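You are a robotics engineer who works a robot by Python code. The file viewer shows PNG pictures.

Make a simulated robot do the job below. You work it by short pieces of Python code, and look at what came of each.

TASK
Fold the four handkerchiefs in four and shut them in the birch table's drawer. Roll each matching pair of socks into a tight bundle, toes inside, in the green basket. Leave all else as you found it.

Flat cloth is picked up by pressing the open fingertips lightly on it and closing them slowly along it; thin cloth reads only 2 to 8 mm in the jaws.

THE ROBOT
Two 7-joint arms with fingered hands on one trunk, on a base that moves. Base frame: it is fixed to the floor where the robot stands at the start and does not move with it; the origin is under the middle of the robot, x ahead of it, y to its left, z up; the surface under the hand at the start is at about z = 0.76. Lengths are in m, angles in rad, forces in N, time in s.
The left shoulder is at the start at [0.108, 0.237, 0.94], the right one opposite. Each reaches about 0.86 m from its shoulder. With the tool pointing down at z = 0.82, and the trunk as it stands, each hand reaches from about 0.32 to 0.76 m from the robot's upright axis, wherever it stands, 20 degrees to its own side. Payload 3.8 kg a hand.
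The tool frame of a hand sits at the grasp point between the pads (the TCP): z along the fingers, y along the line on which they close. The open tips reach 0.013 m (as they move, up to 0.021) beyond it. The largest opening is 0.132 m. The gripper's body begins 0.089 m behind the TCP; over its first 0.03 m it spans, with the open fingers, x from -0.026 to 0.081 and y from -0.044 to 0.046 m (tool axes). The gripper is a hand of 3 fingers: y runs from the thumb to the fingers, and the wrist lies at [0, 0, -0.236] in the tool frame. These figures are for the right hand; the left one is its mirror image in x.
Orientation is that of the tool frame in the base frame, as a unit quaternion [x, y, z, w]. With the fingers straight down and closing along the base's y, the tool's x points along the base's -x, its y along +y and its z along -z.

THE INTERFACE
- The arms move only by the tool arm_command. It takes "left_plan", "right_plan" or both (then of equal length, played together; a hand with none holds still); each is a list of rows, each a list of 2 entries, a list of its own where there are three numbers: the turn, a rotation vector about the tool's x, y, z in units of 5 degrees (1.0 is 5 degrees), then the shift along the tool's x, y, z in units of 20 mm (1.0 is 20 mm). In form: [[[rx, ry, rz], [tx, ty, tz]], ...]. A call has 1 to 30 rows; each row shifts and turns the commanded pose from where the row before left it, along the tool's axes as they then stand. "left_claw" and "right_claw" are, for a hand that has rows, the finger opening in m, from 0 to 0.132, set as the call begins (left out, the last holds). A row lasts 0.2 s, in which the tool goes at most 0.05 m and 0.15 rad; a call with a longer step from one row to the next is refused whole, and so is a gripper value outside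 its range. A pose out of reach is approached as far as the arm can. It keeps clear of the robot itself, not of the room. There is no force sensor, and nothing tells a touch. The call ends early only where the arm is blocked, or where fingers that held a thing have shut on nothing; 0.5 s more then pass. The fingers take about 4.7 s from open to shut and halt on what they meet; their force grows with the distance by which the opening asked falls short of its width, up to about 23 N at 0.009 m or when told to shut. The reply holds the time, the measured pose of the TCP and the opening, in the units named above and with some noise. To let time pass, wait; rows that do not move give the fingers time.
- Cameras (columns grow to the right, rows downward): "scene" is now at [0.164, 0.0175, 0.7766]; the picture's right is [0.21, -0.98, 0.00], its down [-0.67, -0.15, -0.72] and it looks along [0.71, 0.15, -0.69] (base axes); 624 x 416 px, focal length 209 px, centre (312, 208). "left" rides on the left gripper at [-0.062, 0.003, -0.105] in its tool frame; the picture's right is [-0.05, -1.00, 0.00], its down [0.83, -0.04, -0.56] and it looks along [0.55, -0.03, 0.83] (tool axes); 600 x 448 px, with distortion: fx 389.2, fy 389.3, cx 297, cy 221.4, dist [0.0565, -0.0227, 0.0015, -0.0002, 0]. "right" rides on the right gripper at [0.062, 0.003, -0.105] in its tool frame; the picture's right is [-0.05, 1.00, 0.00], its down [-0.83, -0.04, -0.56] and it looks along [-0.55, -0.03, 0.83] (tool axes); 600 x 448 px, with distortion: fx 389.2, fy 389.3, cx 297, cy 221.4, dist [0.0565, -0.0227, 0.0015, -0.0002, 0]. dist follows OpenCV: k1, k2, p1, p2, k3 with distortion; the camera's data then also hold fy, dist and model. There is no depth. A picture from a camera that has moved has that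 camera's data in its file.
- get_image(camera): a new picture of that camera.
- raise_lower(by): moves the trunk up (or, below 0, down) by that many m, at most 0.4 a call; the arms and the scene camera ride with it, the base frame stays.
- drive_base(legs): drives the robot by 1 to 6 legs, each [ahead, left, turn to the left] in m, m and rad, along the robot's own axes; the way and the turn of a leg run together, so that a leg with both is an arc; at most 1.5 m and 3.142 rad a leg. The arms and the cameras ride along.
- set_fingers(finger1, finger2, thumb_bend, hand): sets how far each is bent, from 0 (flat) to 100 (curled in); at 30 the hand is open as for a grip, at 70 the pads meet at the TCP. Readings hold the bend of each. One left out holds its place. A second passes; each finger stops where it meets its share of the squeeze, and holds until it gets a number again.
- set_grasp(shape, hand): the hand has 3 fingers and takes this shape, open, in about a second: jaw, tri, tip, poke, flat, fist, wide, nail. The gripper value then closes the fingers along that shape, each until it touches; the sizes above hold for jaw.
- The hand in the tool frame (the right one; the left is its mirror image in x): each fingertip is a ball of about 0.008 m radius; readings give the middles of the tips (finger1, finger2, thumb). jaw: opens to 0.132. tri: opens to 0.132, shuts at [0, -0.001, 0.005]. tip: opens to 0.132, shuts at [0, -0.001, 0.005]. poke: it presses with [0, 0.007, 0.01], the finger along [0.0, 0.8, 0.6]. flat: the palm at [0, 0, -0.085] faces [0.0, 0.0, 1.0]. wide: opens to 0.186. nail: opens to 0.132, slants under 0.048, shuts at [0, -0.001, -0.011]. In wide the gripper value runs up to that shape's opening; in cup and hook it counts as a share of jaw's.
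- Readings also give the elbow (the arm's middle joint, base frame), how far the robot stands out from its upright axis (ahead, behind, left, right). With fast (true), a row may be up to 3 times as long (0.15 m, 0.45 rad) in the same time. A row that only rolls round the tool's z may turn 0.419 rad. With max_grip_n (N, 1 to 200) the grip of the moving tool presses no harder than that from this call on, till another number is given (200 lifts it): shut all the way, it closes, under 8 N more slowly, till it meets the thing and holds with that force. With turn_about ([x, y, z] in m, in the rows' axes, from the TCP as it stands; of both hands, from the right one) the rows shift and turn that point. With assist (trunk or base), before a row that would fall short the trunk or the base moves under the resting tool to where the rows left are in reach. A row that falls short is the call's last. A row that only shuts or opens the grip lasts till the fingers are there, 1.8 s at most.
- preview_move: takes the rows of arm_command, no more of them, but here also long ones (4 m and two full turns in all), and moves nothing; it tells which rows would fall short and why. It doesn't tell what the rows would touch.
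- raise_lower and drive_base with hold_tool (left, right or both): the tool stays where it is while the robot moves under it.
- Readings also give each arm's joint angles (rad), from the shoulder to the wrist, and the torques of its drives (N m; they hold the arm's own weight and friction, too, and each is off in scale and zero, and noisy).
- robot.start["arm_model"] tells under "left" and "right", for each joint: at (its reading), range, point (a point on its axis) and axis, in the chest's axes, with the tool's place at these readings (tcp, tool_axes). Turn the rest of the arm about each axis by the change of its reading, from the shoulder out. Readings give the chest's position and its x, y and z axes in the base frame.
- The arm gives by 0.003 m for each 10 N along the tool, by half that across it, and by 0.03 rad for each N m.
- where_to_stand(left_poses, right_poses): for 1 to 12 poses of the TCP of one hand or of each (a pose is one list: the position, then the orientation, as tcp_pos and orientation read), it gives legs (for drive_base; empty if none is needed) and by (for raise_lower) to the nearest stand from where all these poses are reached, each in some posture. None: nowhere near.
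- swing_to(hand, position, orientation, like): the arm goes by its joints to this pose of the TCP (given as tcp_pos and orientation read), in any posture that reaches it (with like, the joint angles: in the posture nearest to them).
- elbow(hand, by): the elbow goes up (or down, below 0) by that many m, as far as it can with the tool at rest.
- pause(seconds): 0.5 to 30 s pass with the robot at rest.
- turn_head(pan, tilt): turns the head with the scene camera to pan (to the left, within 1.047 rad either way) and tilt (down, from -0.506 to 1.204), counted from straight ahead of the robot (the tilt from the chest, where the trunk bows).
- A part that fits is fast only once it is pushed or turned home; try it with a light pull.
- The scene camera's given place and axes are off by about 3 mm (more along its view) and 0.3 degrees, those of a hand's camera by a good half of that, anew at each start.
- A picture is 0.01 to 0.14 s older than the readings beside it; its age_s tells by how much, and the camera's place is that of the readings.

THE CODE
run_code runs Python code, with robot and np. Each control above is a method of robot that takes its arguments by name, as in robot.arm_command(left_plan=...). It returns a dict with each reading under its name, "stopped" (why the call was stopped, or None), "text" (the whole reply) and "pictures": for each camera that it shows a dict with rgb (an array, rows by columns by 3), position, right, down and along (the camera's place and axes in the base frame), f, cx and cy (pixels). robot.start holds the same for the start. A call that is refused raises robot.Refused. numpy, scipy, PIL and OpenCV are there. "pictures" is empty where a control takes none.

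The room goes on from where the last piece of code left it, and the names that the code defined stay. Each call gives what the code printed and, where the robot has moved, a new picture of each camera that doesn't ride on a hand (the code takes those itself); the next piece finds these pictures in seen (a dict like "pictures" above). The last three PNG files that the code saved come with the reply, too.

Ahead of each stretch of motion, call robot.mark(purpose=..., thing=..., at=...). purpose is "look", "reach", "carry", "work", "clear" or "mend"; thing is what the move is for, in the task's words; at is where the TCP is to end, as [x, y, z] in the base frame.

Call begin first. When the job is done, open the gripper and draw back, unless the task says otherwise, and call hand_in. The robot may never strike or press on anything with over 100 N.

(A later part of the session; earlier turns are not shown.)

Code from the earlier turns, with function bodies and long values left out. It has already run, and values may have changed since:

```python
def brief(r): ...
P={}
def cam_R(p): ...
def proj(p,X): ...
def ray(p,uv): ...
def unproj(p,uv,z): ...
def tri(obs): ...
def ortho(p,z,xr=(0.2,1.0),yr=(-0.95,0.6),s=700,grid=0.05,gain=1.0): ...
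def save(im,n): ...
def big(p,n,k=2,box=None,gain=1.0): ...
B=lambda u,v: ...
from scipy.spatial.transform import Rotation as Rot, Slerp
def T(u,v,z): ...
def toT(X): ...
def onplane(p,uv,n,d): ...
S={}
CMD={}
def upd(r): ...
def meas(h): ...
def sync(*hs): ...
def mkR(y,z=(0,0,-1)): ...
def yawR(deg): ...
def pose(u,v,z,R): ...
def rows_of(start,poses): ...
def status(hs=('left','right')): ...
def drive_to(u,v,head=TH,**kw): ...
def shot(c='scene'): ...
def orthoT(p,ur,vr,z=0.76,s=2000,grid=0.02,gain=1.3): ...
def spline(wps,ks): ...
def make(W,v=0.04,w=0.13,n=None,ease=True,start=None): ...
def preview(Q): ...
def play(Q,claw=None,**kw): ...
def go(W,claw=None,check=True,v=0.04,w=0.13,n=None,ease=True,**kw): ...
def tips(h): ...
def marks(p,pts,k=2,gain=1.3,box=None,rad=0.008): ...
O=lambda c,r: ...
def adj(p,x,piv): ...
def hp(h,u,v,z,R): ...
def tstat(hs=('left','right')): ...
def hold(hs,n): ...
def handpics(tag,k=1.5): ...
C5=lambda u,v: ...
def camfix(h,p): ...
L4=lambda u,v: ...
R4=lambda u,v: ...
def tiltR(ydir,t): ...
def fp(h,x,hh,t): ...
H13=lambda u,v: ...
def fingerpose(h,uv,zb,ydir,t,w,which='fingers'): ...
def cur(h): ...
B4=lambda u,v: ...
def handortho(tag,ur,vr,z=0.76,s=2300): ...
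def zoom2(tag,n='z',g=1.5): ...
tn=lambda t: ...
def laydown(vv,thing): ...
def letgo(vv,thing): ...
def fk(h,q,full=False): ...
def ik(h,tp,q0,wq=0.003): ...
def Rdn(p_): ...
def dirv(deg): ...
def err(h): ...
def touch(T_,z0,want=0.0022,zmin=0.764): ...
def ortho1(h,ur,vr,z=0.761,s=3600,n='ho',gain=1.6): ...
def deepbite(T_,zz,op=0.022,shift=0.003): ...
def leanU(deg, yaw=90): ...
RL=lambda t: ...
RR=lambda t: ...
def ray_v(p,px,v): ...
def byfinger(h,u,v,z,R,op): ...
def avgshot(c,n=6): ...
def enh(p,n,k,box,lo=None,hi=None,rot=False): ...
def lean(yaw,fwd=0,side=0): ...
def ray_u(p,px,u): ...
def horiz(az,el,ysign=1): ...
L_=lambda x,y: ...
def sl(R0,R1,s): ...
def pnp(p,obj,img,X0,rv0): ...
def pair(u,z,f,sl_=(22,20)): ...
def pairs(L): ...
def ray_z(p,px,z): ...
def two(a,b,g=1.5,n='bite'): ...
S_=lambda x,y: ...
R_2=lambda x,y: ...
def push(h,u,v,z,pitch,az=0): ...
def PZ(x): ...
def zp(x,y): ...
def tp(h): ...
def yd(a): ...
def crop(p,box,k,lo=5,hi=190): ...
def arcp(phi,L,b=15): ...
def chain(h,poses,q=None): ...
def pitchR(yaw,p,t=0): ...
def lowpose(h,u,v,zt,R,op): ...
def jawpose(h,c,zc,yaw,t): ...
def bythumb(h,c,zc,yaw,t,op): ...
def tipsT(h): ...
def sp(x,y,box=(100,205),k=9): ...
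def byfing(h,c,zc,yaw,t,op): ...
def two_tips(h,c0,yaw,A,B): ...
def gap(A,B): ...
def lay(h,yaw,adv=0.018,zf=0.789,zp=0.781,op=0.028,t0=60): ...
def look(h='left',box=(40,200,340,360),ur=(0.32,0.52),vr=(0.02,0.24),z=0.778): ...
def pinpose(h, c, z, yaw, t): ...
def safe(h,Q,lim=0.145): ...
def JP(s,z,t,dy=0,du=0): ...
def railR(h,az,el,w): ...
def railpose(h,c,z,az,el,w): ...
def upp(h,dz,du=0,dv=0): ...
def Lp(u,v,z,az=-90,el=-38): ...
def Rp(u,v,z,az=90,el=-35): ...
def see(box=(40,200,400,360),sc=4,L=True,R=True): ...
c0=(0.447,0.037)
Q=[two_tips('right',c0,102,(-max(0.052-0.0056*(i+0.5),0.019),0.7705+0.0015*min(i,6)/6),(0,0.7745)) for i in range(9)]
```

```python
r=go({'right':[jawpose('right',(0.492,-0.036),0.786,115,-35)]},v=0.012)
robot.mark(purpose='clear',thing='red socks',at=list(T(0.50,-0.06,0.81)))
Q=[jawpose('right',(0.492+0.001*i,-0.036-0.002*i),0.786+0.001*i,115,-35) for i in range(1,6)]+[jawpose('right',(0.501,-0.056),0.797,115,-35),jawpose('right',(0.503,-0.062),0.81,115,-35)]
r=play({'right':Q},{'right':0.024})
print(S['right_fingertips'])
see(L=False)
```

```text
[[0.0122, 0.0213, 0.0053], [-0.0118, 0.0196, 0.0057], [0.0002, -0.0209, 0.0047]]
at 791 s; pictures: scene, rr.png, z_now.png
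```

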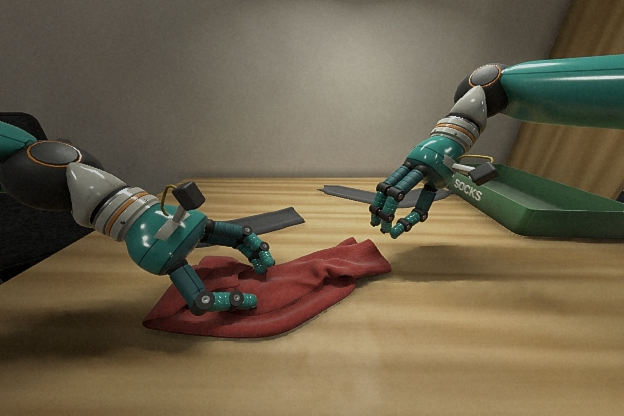

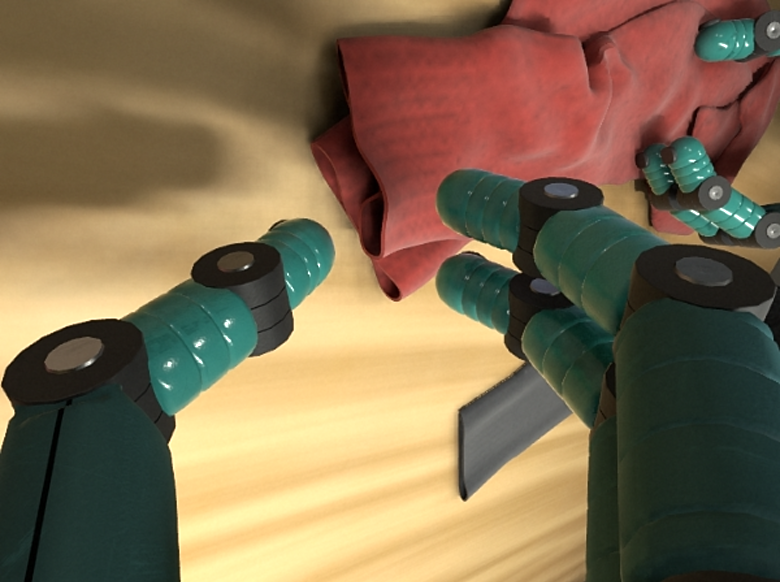

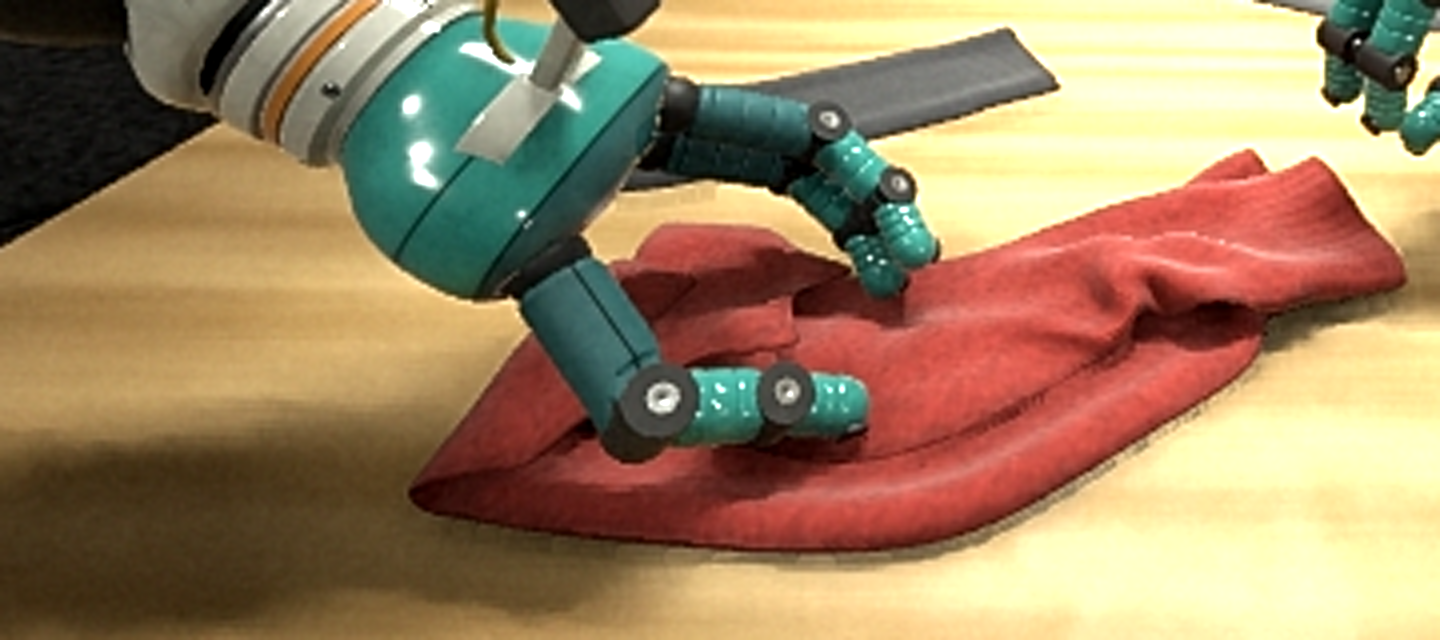

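```python
robot.mark(purpose='reach',thing='red socks',at=list(T(0.42,0.285,0.785)))
W={'left':[Lp(0.425,0.137,0.795),Lp(0.423,0.21,0.812),Lp(0.42,0.275,0.805),Lp(0.42,0.29,0.785)],
   'right':[jawpose('right',(0.495,-0.04),0.825,130,-35),Rp(0.46,0.04,0.83,70,-55),Rp(0.435,0.12,0.82,90,-42),Rp(0.43,0.16,0.805,90,-38)]}
Q=make(W,0.035,0.13);print(len(Q['left']),preview(Q)[:60]);print([np.round((a[1].inv()*b[1]).magnitude(),2) for a,b in zip([CMD['right']]+W['right'][:-1],W['right'])])
print([ (np.round(toT(x[1].apply([0,1,0])),2),np.round(toT(x[1].apply([0,0,1])),2)) for x in [CMD['right']]+W['right']])
```

```text
26 every row is in reach
left fingertips at the last pose, as n
[np.float64(0.26), np.float64(2.23), np.float64(0.42), np.float64(0.07)]
[(array([-0.35,  0.74,  0.57]), array([-0.24,  0.52, -0.82])), (array([-0.53,  0.63,  0.57]), array([-0.37,  0.44, -0.82])), (array([ 0.98, -0.12,  0.15]), array([ 0.2 ,  0.54, -0.82])), (array([0.96, 0.18, 0.2 ]), array([-0.  ,  0.74, -0.67])), (array([0.96, 0.17, 0.21]), array([-0.  ,  0.79, -0.62]))]
at 791 s; pictures: scene
```

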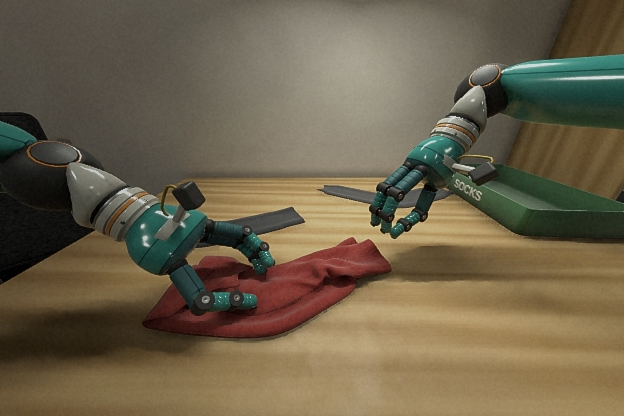

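```python
def blend(h,end,pts):
    """waypoints at table points pts (TCP), orientation turned evenly from the present one to that of end"""
    R0=CMD[h][1];rv=(R0.inv()*end[1]).as_rotvec();ps=[CMD[h][0]]+[hp(h,*p,R0)[0] for p in pts]+[end[0]]
    d=np.cumsum([np.linalg.norm(b-a) for a,b in zip(ps[:-1],ps[1:])]);d=d/d[-1]
    return [(p,R0*Rot.from_rotvec(rv*f)) for p,f in zip(ps[1:],d)]
W={'left':[Lp(0.425,0.137,0.795),Lp(0.423,0.21,0.812),Lp(0.42,0.275,0.805),Lp(0.42,0.29,0.785)],
   'right':blend('right',Rp(0.43,0.15,0.805,90,-38),[(0.49,-0.02,0.828),(0.462,0.05,0.83),(0.44,0.115,0.82)])}
r=go(W,v=0.035,w=0.13)
upd(robot.set_fingers(finger1=100,hand='right'))
print(tipsT('left'),tipsT('right'))
see(R=False)
ortho1('left',(0.33,0.51),(0.14,0.32),z=0.770,s=4500,n='hoL',gain=1.5)
```

```text
[[0.4425 0.2746 0.8026]
 [0.4485 0.2897 0.7843]
 [0.3899 0.2896 0.7851]] [[0.4077 0.1408 0.8258]
 [0.4501 0.1493 0.8039]
 [0.4067 0.1494 0.8047]]
at 795 s; pictures: scene, ll.png, z_now.png, hoL.png
```

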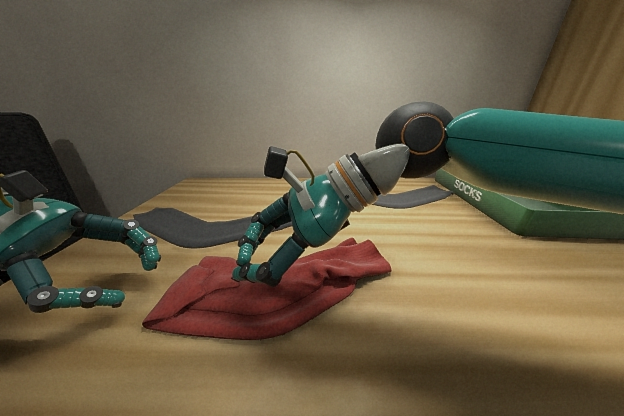

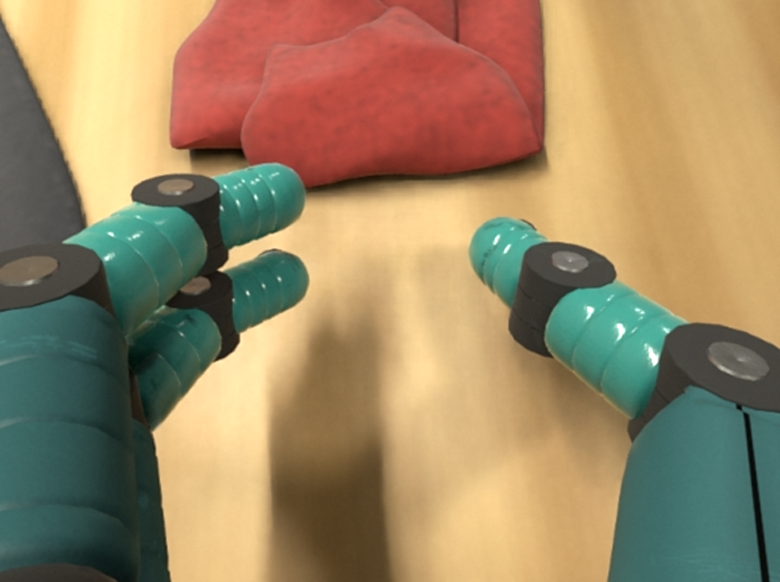

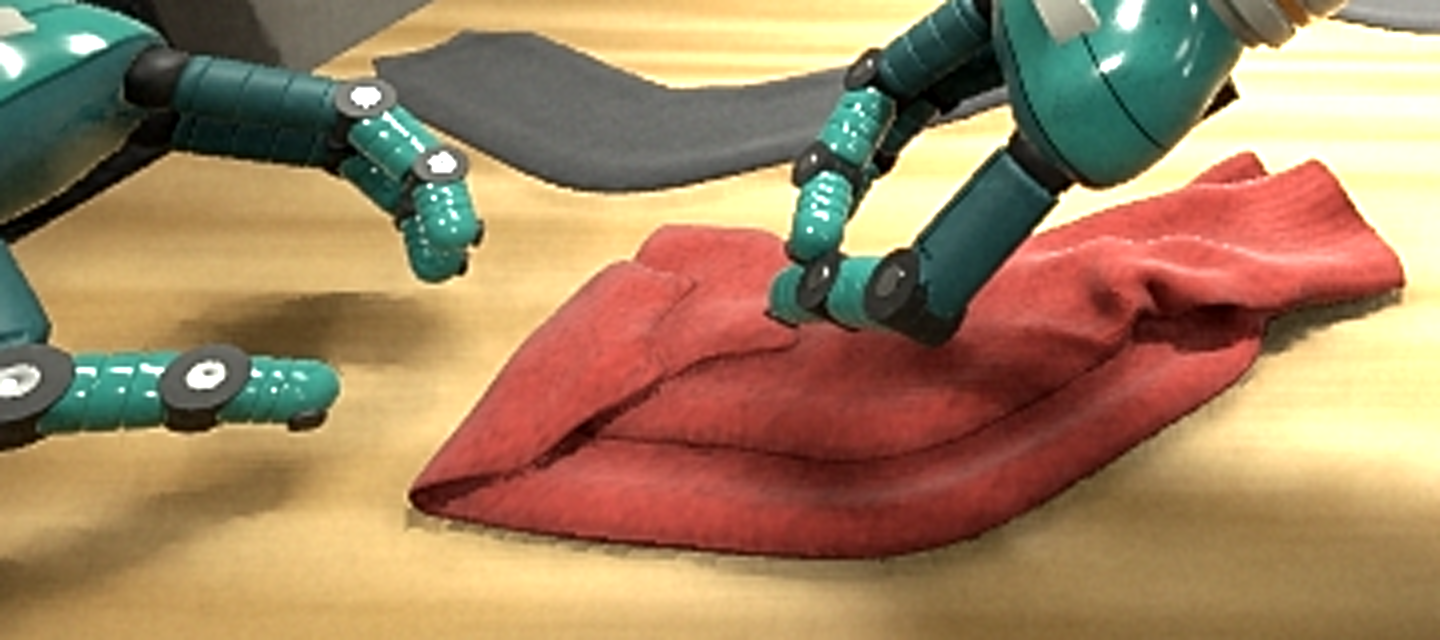

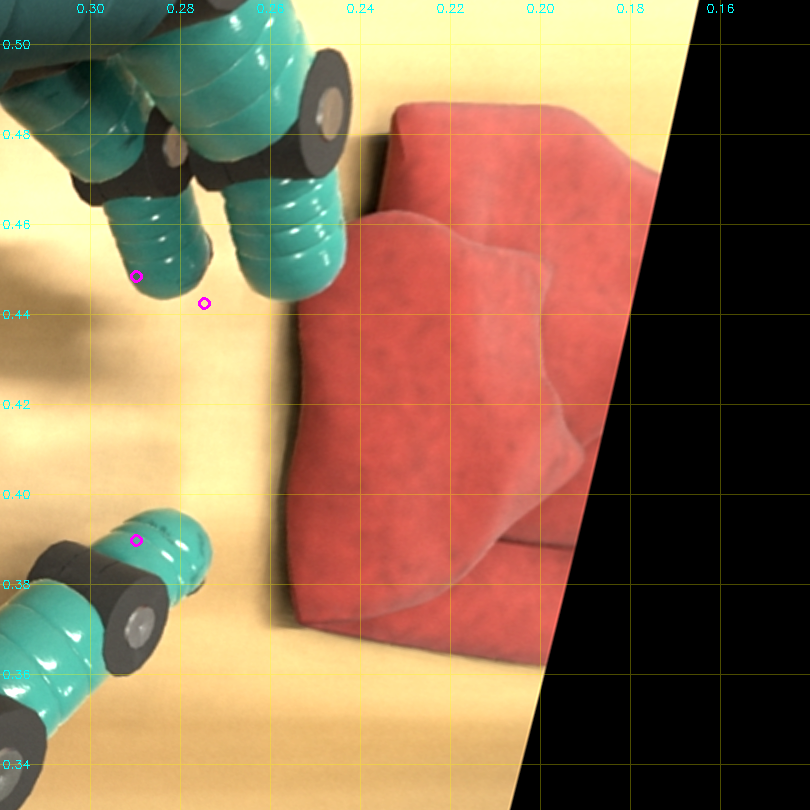

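```python
robot.mark(purpose='work',thing='red socks',at=list(T(0.417,0.245,0.768)))
upd(robot.set_fingers(finger1=100,hand='left'))
W={'left':[Lp(0.418,0.282,0.777),Lp(0.417,0.272,0.7685),Lp(0.417,0.268,0.7682)],
   'right':[Rp(0.429,0.19,0.798,90,-36),Rp(0.428,0.206,0.787,90,-35),Rp(0.428,0.207,0.7735,90,-35)]}
r=go(W,v=0.015)
print(err('left'),err('right'))
r=go({'left':[Lp(0.417,0.246,0.7685)]},v=0.006)
print(tipsT('left'),tipsT('right'),err('left'),err('right'))
B=(100,220,300,350)
see(B,7)
```

```text
[-0.00037486  0.00024719  0.00050288] [-0.00020718 -0.00214329 -0.00031512]
[[0.392  0.2764 0.8097]
 [0.446  0.2462 0.7681]
 [0.389  0.2465 0.7692]] [[0.4014 0.1721 0.8114]
 [0.4482 0.2054 0.7726]
 [0.4067 0.2054 0.7733]] [ 9.70996583e-05 -7.82961732e-05  1.02876840e-04] [-2.89409094e-04 -2.25835504e-03 -1.51192793e-05]
at 800 s; pictures: scene, ll.png, rr.png, z_now.png
```

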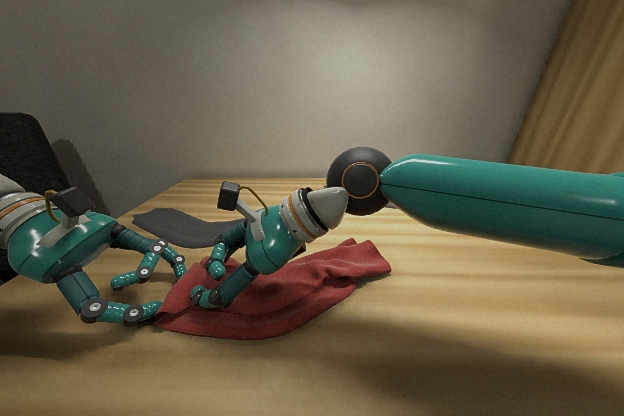

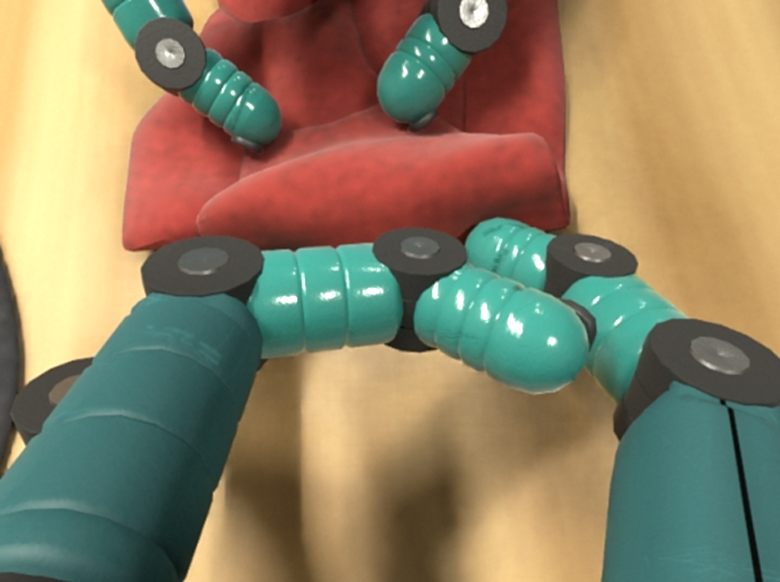

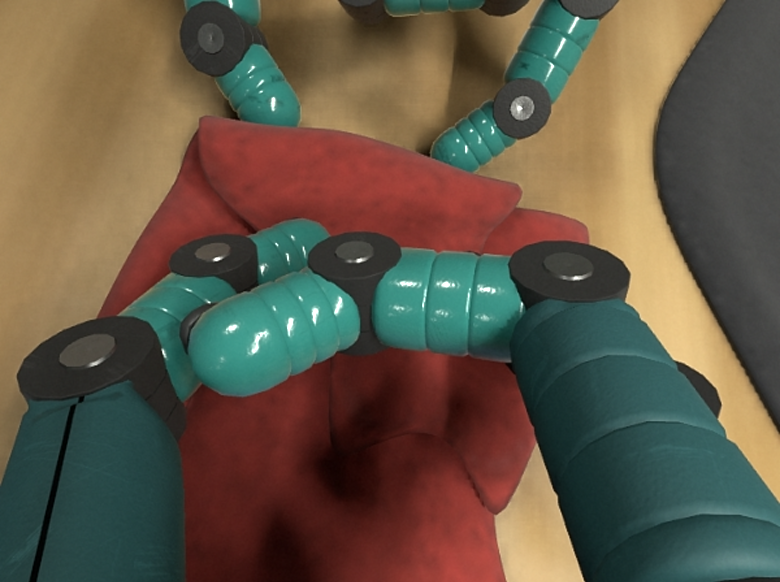

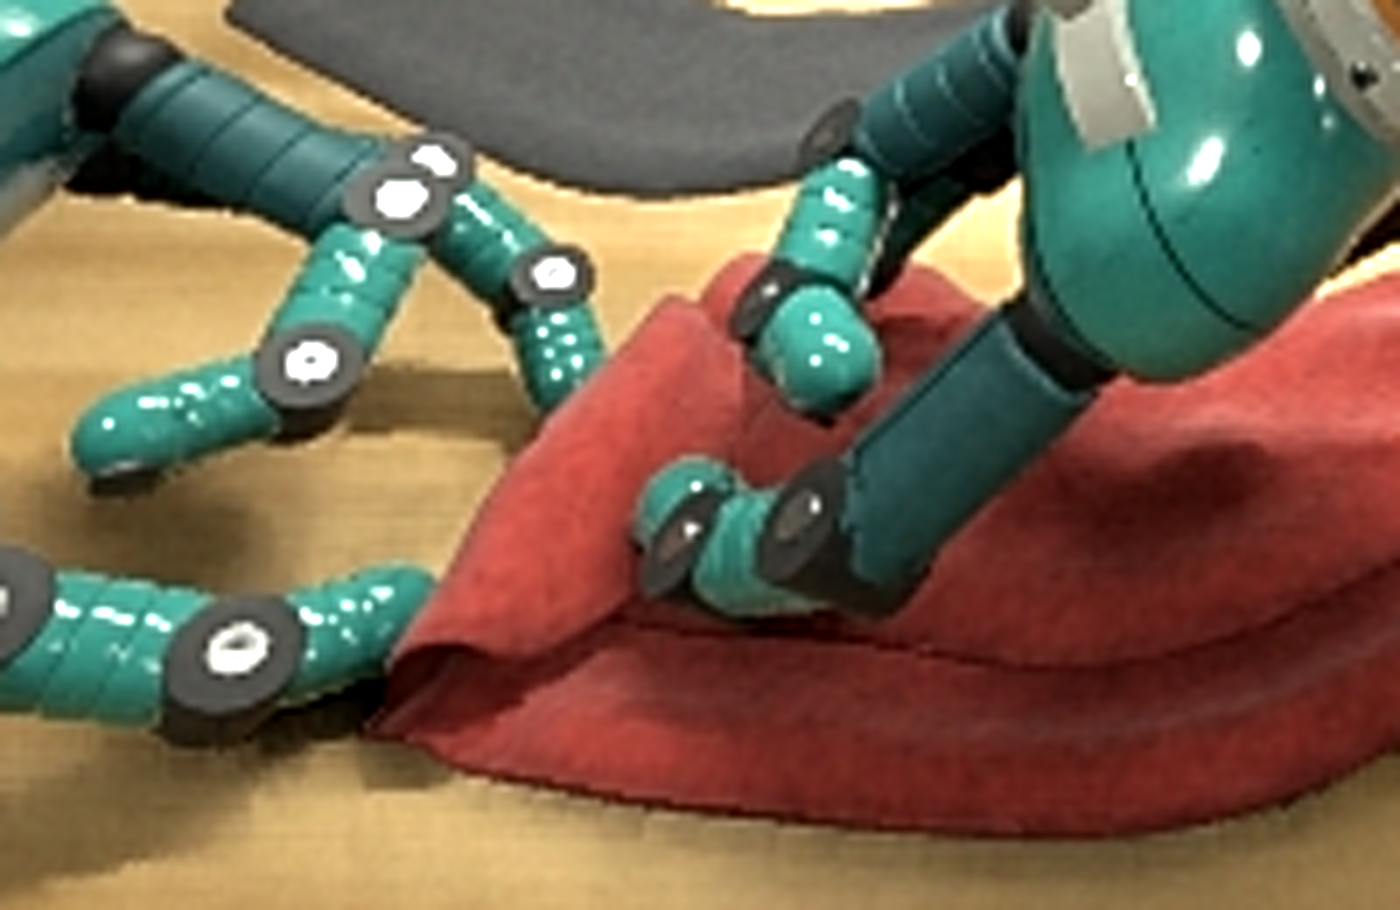

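```python
r=go({'left':[Lp(0.418,0.239,0.774),Lp(0.419,0.232,0.784)]},v=0.005)
print(tipsT('left')[1:],tipsT('right')[1:],err('left'),err('right'))
see(B,7)
```

```text
[[0.4476 0.2319 0.7836]
 [0.3885 0.232  0.7845]] [[0.4486 0.2044 0.7727]
 [0.4068 0.2054 0.7732]] [-3.27753157e-04 -4.14226954e-04  2.87683998e-06] [-0.00017435 -0.00234058 -0.00011512]
at 801 s; pictures: scene, ll.png, rr.png, z_now.png
```

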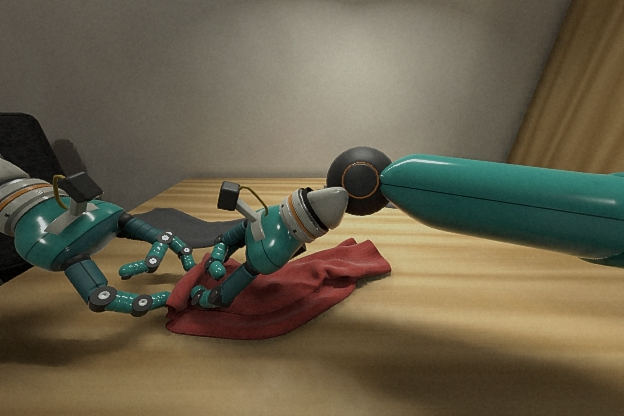

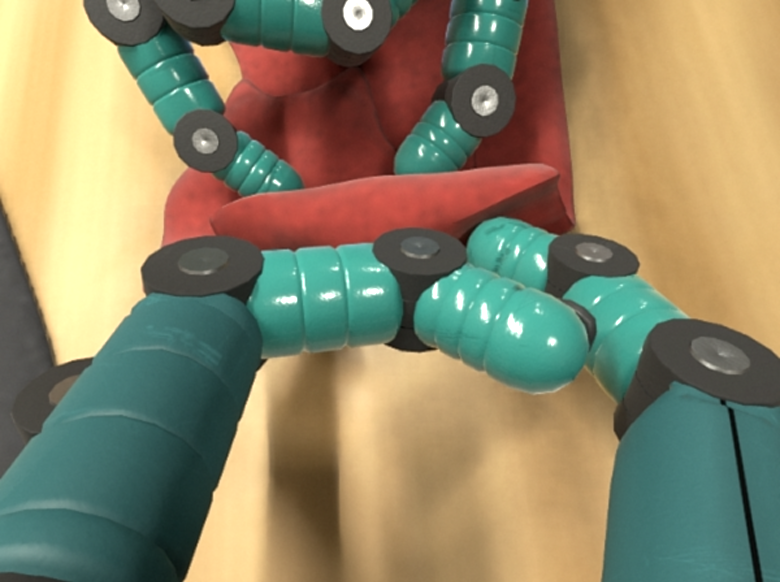

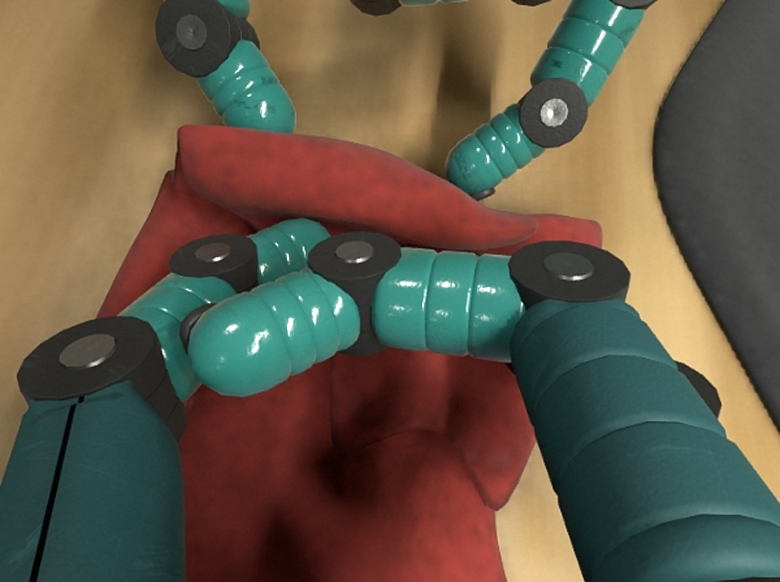

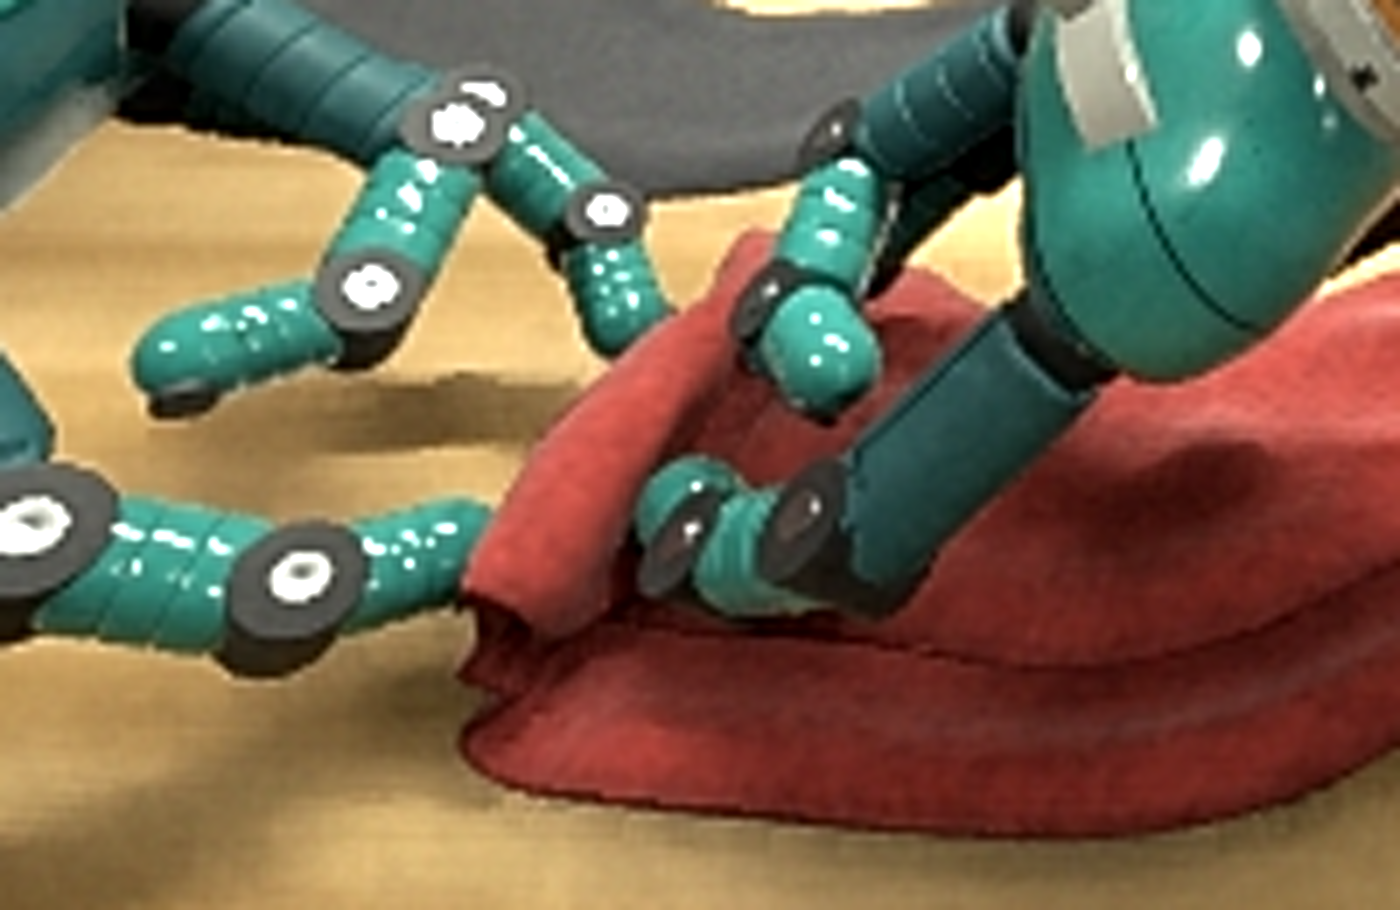

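```python
W={'left':[Lp(0.419,0.223,0.791),Lp(0.42,0.209,0.7935)],'right':[Rp(0.428,0.205,0.7765,90,-35),Rp(0.428,0.19,0.7775,90,-35)]}
r=go(W,v=0.005)
print(tipsT('left')[1:],tipsT('right')[1:],err('left'),err('right'))
see(B,7)
```

```text
[[0.449  0.2095 0.7935]
 [0.3899 0.2096 0.7944]] [[0.4477 0.1889 0.7763]
 [0.406  0.189  0.777 ]] [6.48262301e-05 2.10770864e-04 4.02876840e-04] [-0.00099986 -0.0016981  -0.00031512]
at 803 s; pictures: scene, ll.png, rr.png, z_now.png
```

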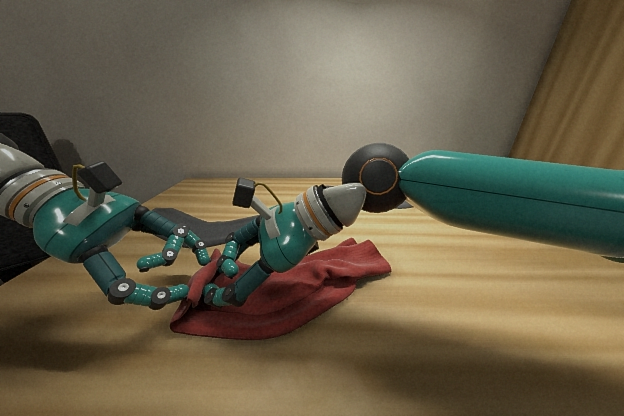

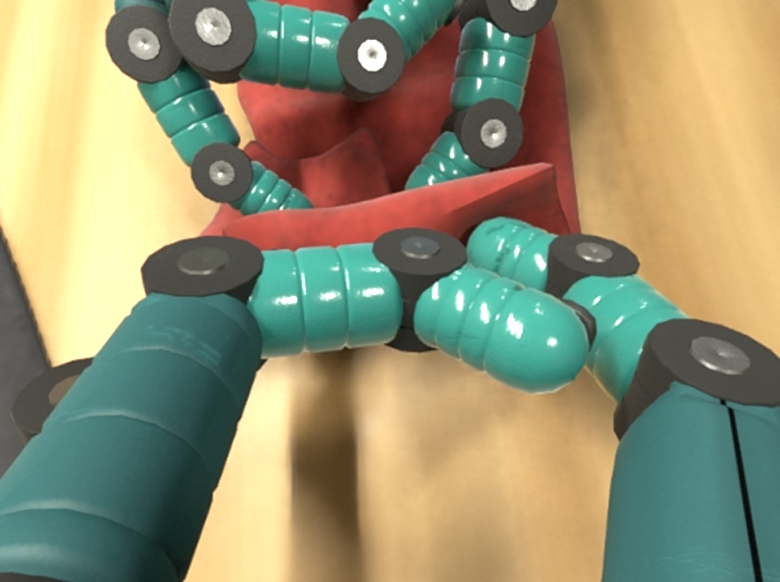

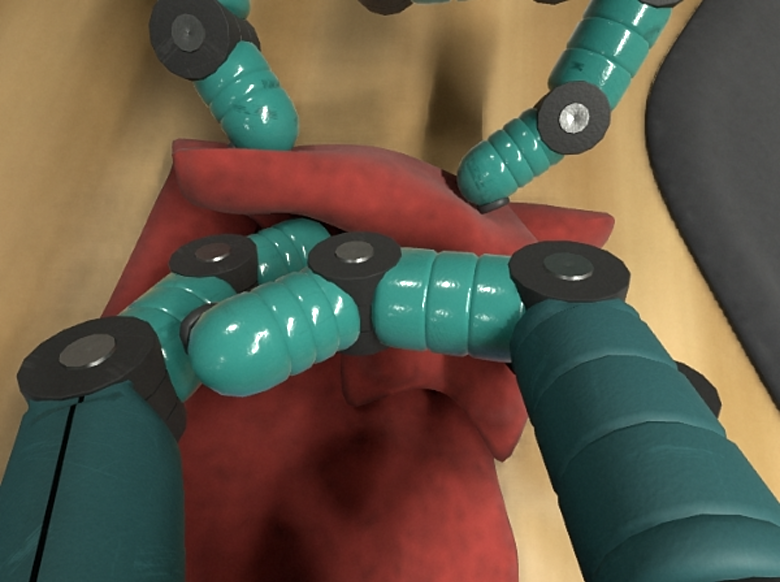

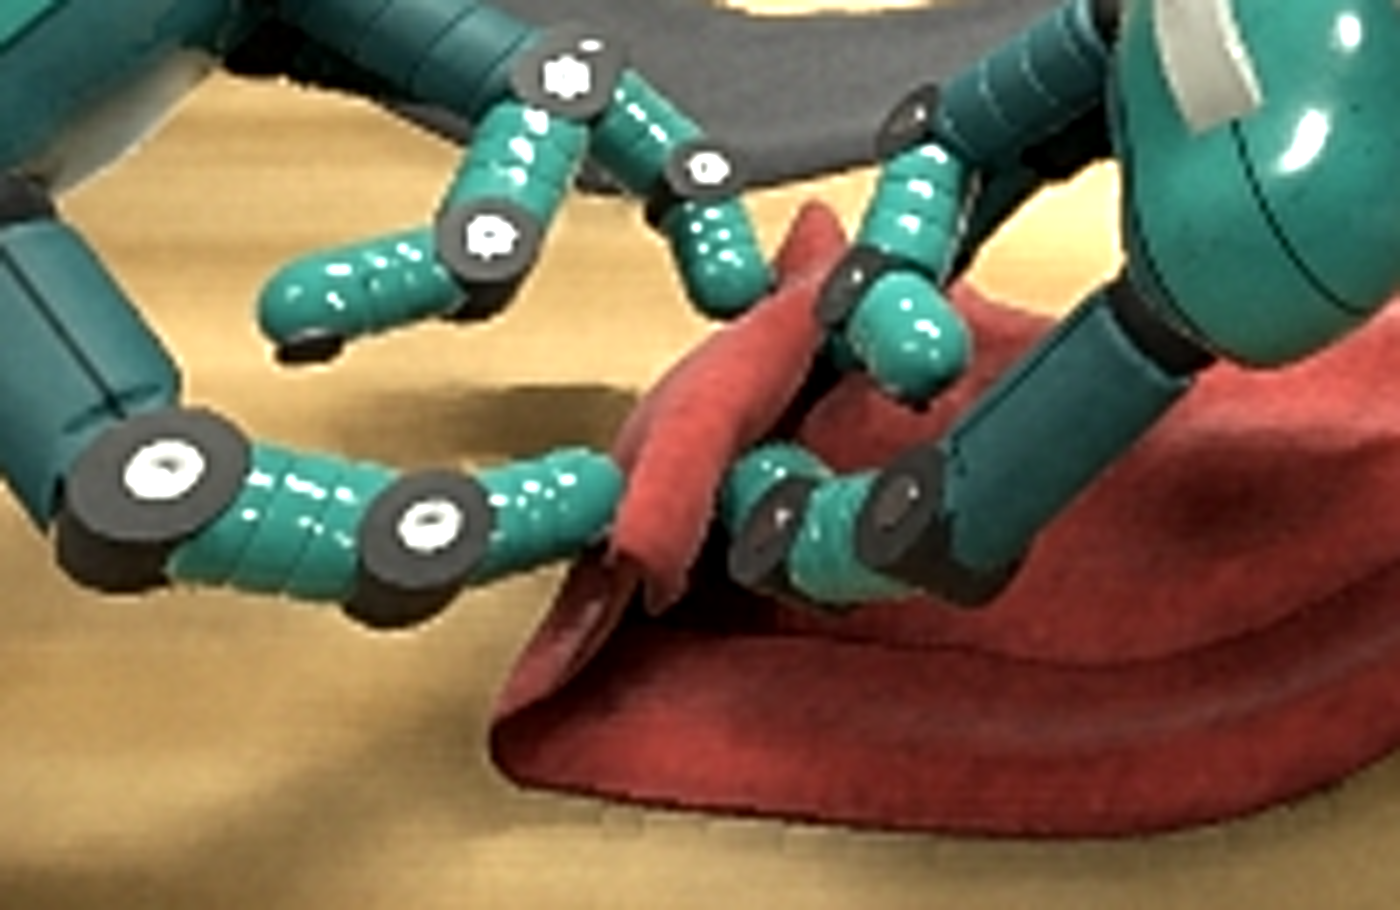

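```python
W={'left':[Lp(0.42,0.198,0.7925),Lp(0.42,0.19,0.786)],'right':[Rp(0.428,0.174,0.778,90,-35),Rp(0.428,0.155,0.78,90,-35)]}
r=go(W,v=0.006)
print(tipsT('left')[1:],tipsT('right')[1:],err('left'),err('right'))
see(B,7)
```

```text
[[0.4486 0.1899 0.7857]
 [0.3895 0.1901 0.7866]] [[0.4484 0.154  0.7787]
 [0.4067 0.1542 0.7794]] [-0.00033393 -0.00031974  0.00010288] [-0.00026756 -0.00155084 -0.00041512]
at 805 s; pictures: scene, ll.png, rr.png, z_now.png
```

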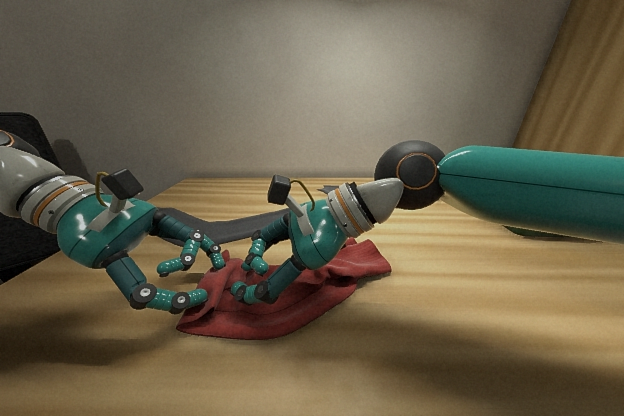

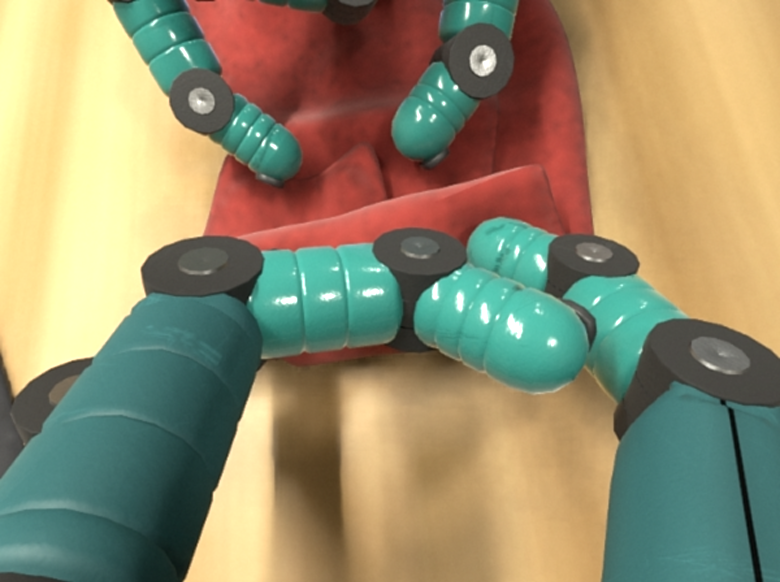

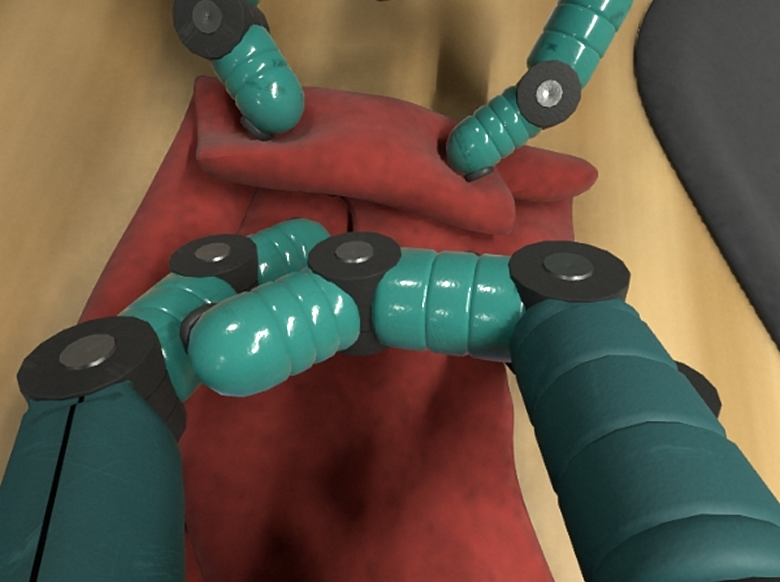

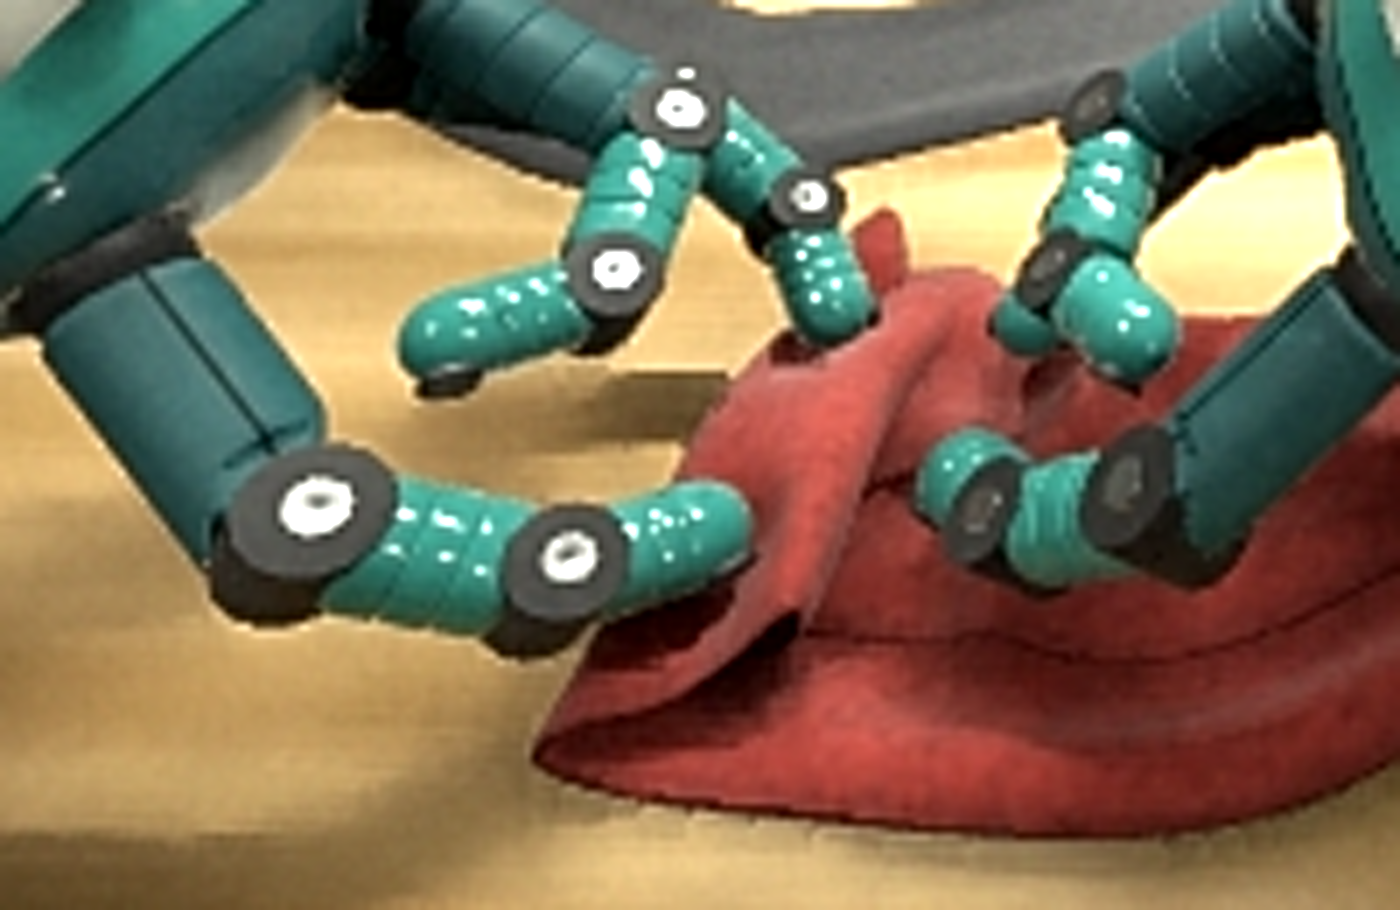

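```python
def oo(h,c,z,n,s=4500,d=0.09): ortho1(h,(c[0]-d,c[0]+d),(c[1]-d,c[1]+d),z=z,s=s,n=n,gain=1.5)
oo('right',(0.42,0.19),0.776,'hoR');oo('left',(0.42,0.19),0.776,'hoL')
```

```text
at 805 s; pictures: hoR.png, hoL.png
```

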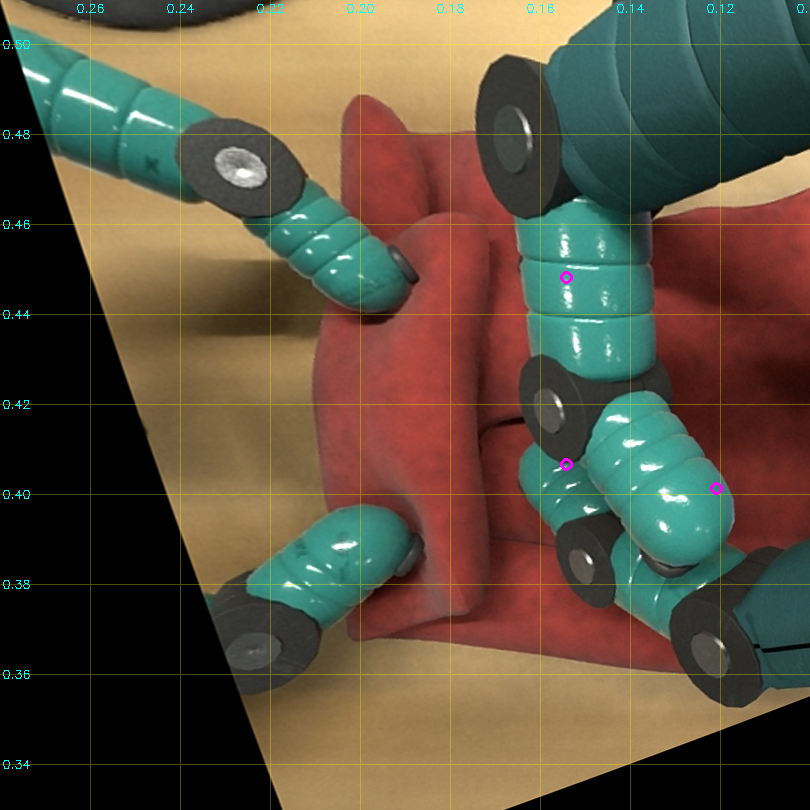

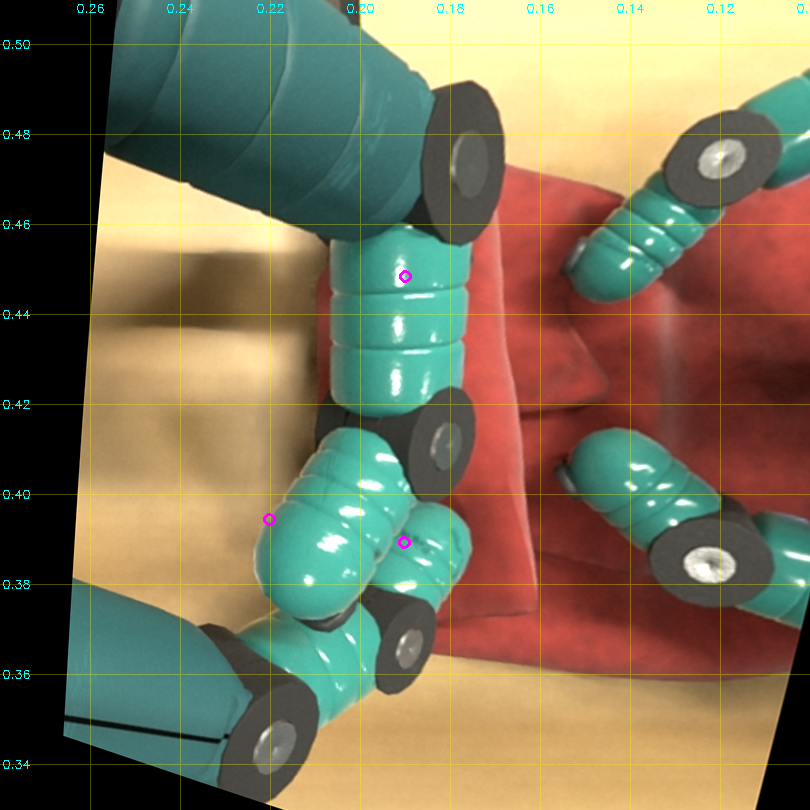

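```python
upd(robot.set_fingers(finger2=67,thumb_bend=67,hand='right'));print(S['right_fingertips'])
WR=0.026
W={'left':[Lp(0.42,0.19,0.784),Lp(0.42,0.191,0.782),Lp(0.42,0.191,0.781)],
   'right':[Rp(0.424,0.156,0.793,90,-38),Rp(0.42,0.176,0.796,90,-40),Rp(0.42,0.18,0.781,90,-40)]}
r=go(W,v=0.012)
print(tipsT('left')[1:],tipsT('right')[1:],err('left'),err('right'))
see(B,7)
```

```text
[[0.0128, -0.0218, -0.0441], [-0.0111, 0.0135, 0.0052], [-0.0006, -0.0066, -0.0025]]
[[0.4486 0.191  0.7812]
 [0.3895 0.1911 0.7821]] [[0.4342 0.1794 0.7808]
 [0.4115 0.1742 0.7866]] [-0.00030083 -0.00030048  0.00060288] [-0.00022169 -0.00178895 -0.00056577]
at 808 s; pictures: scene, ll.png, rr.png, z_now.png
```

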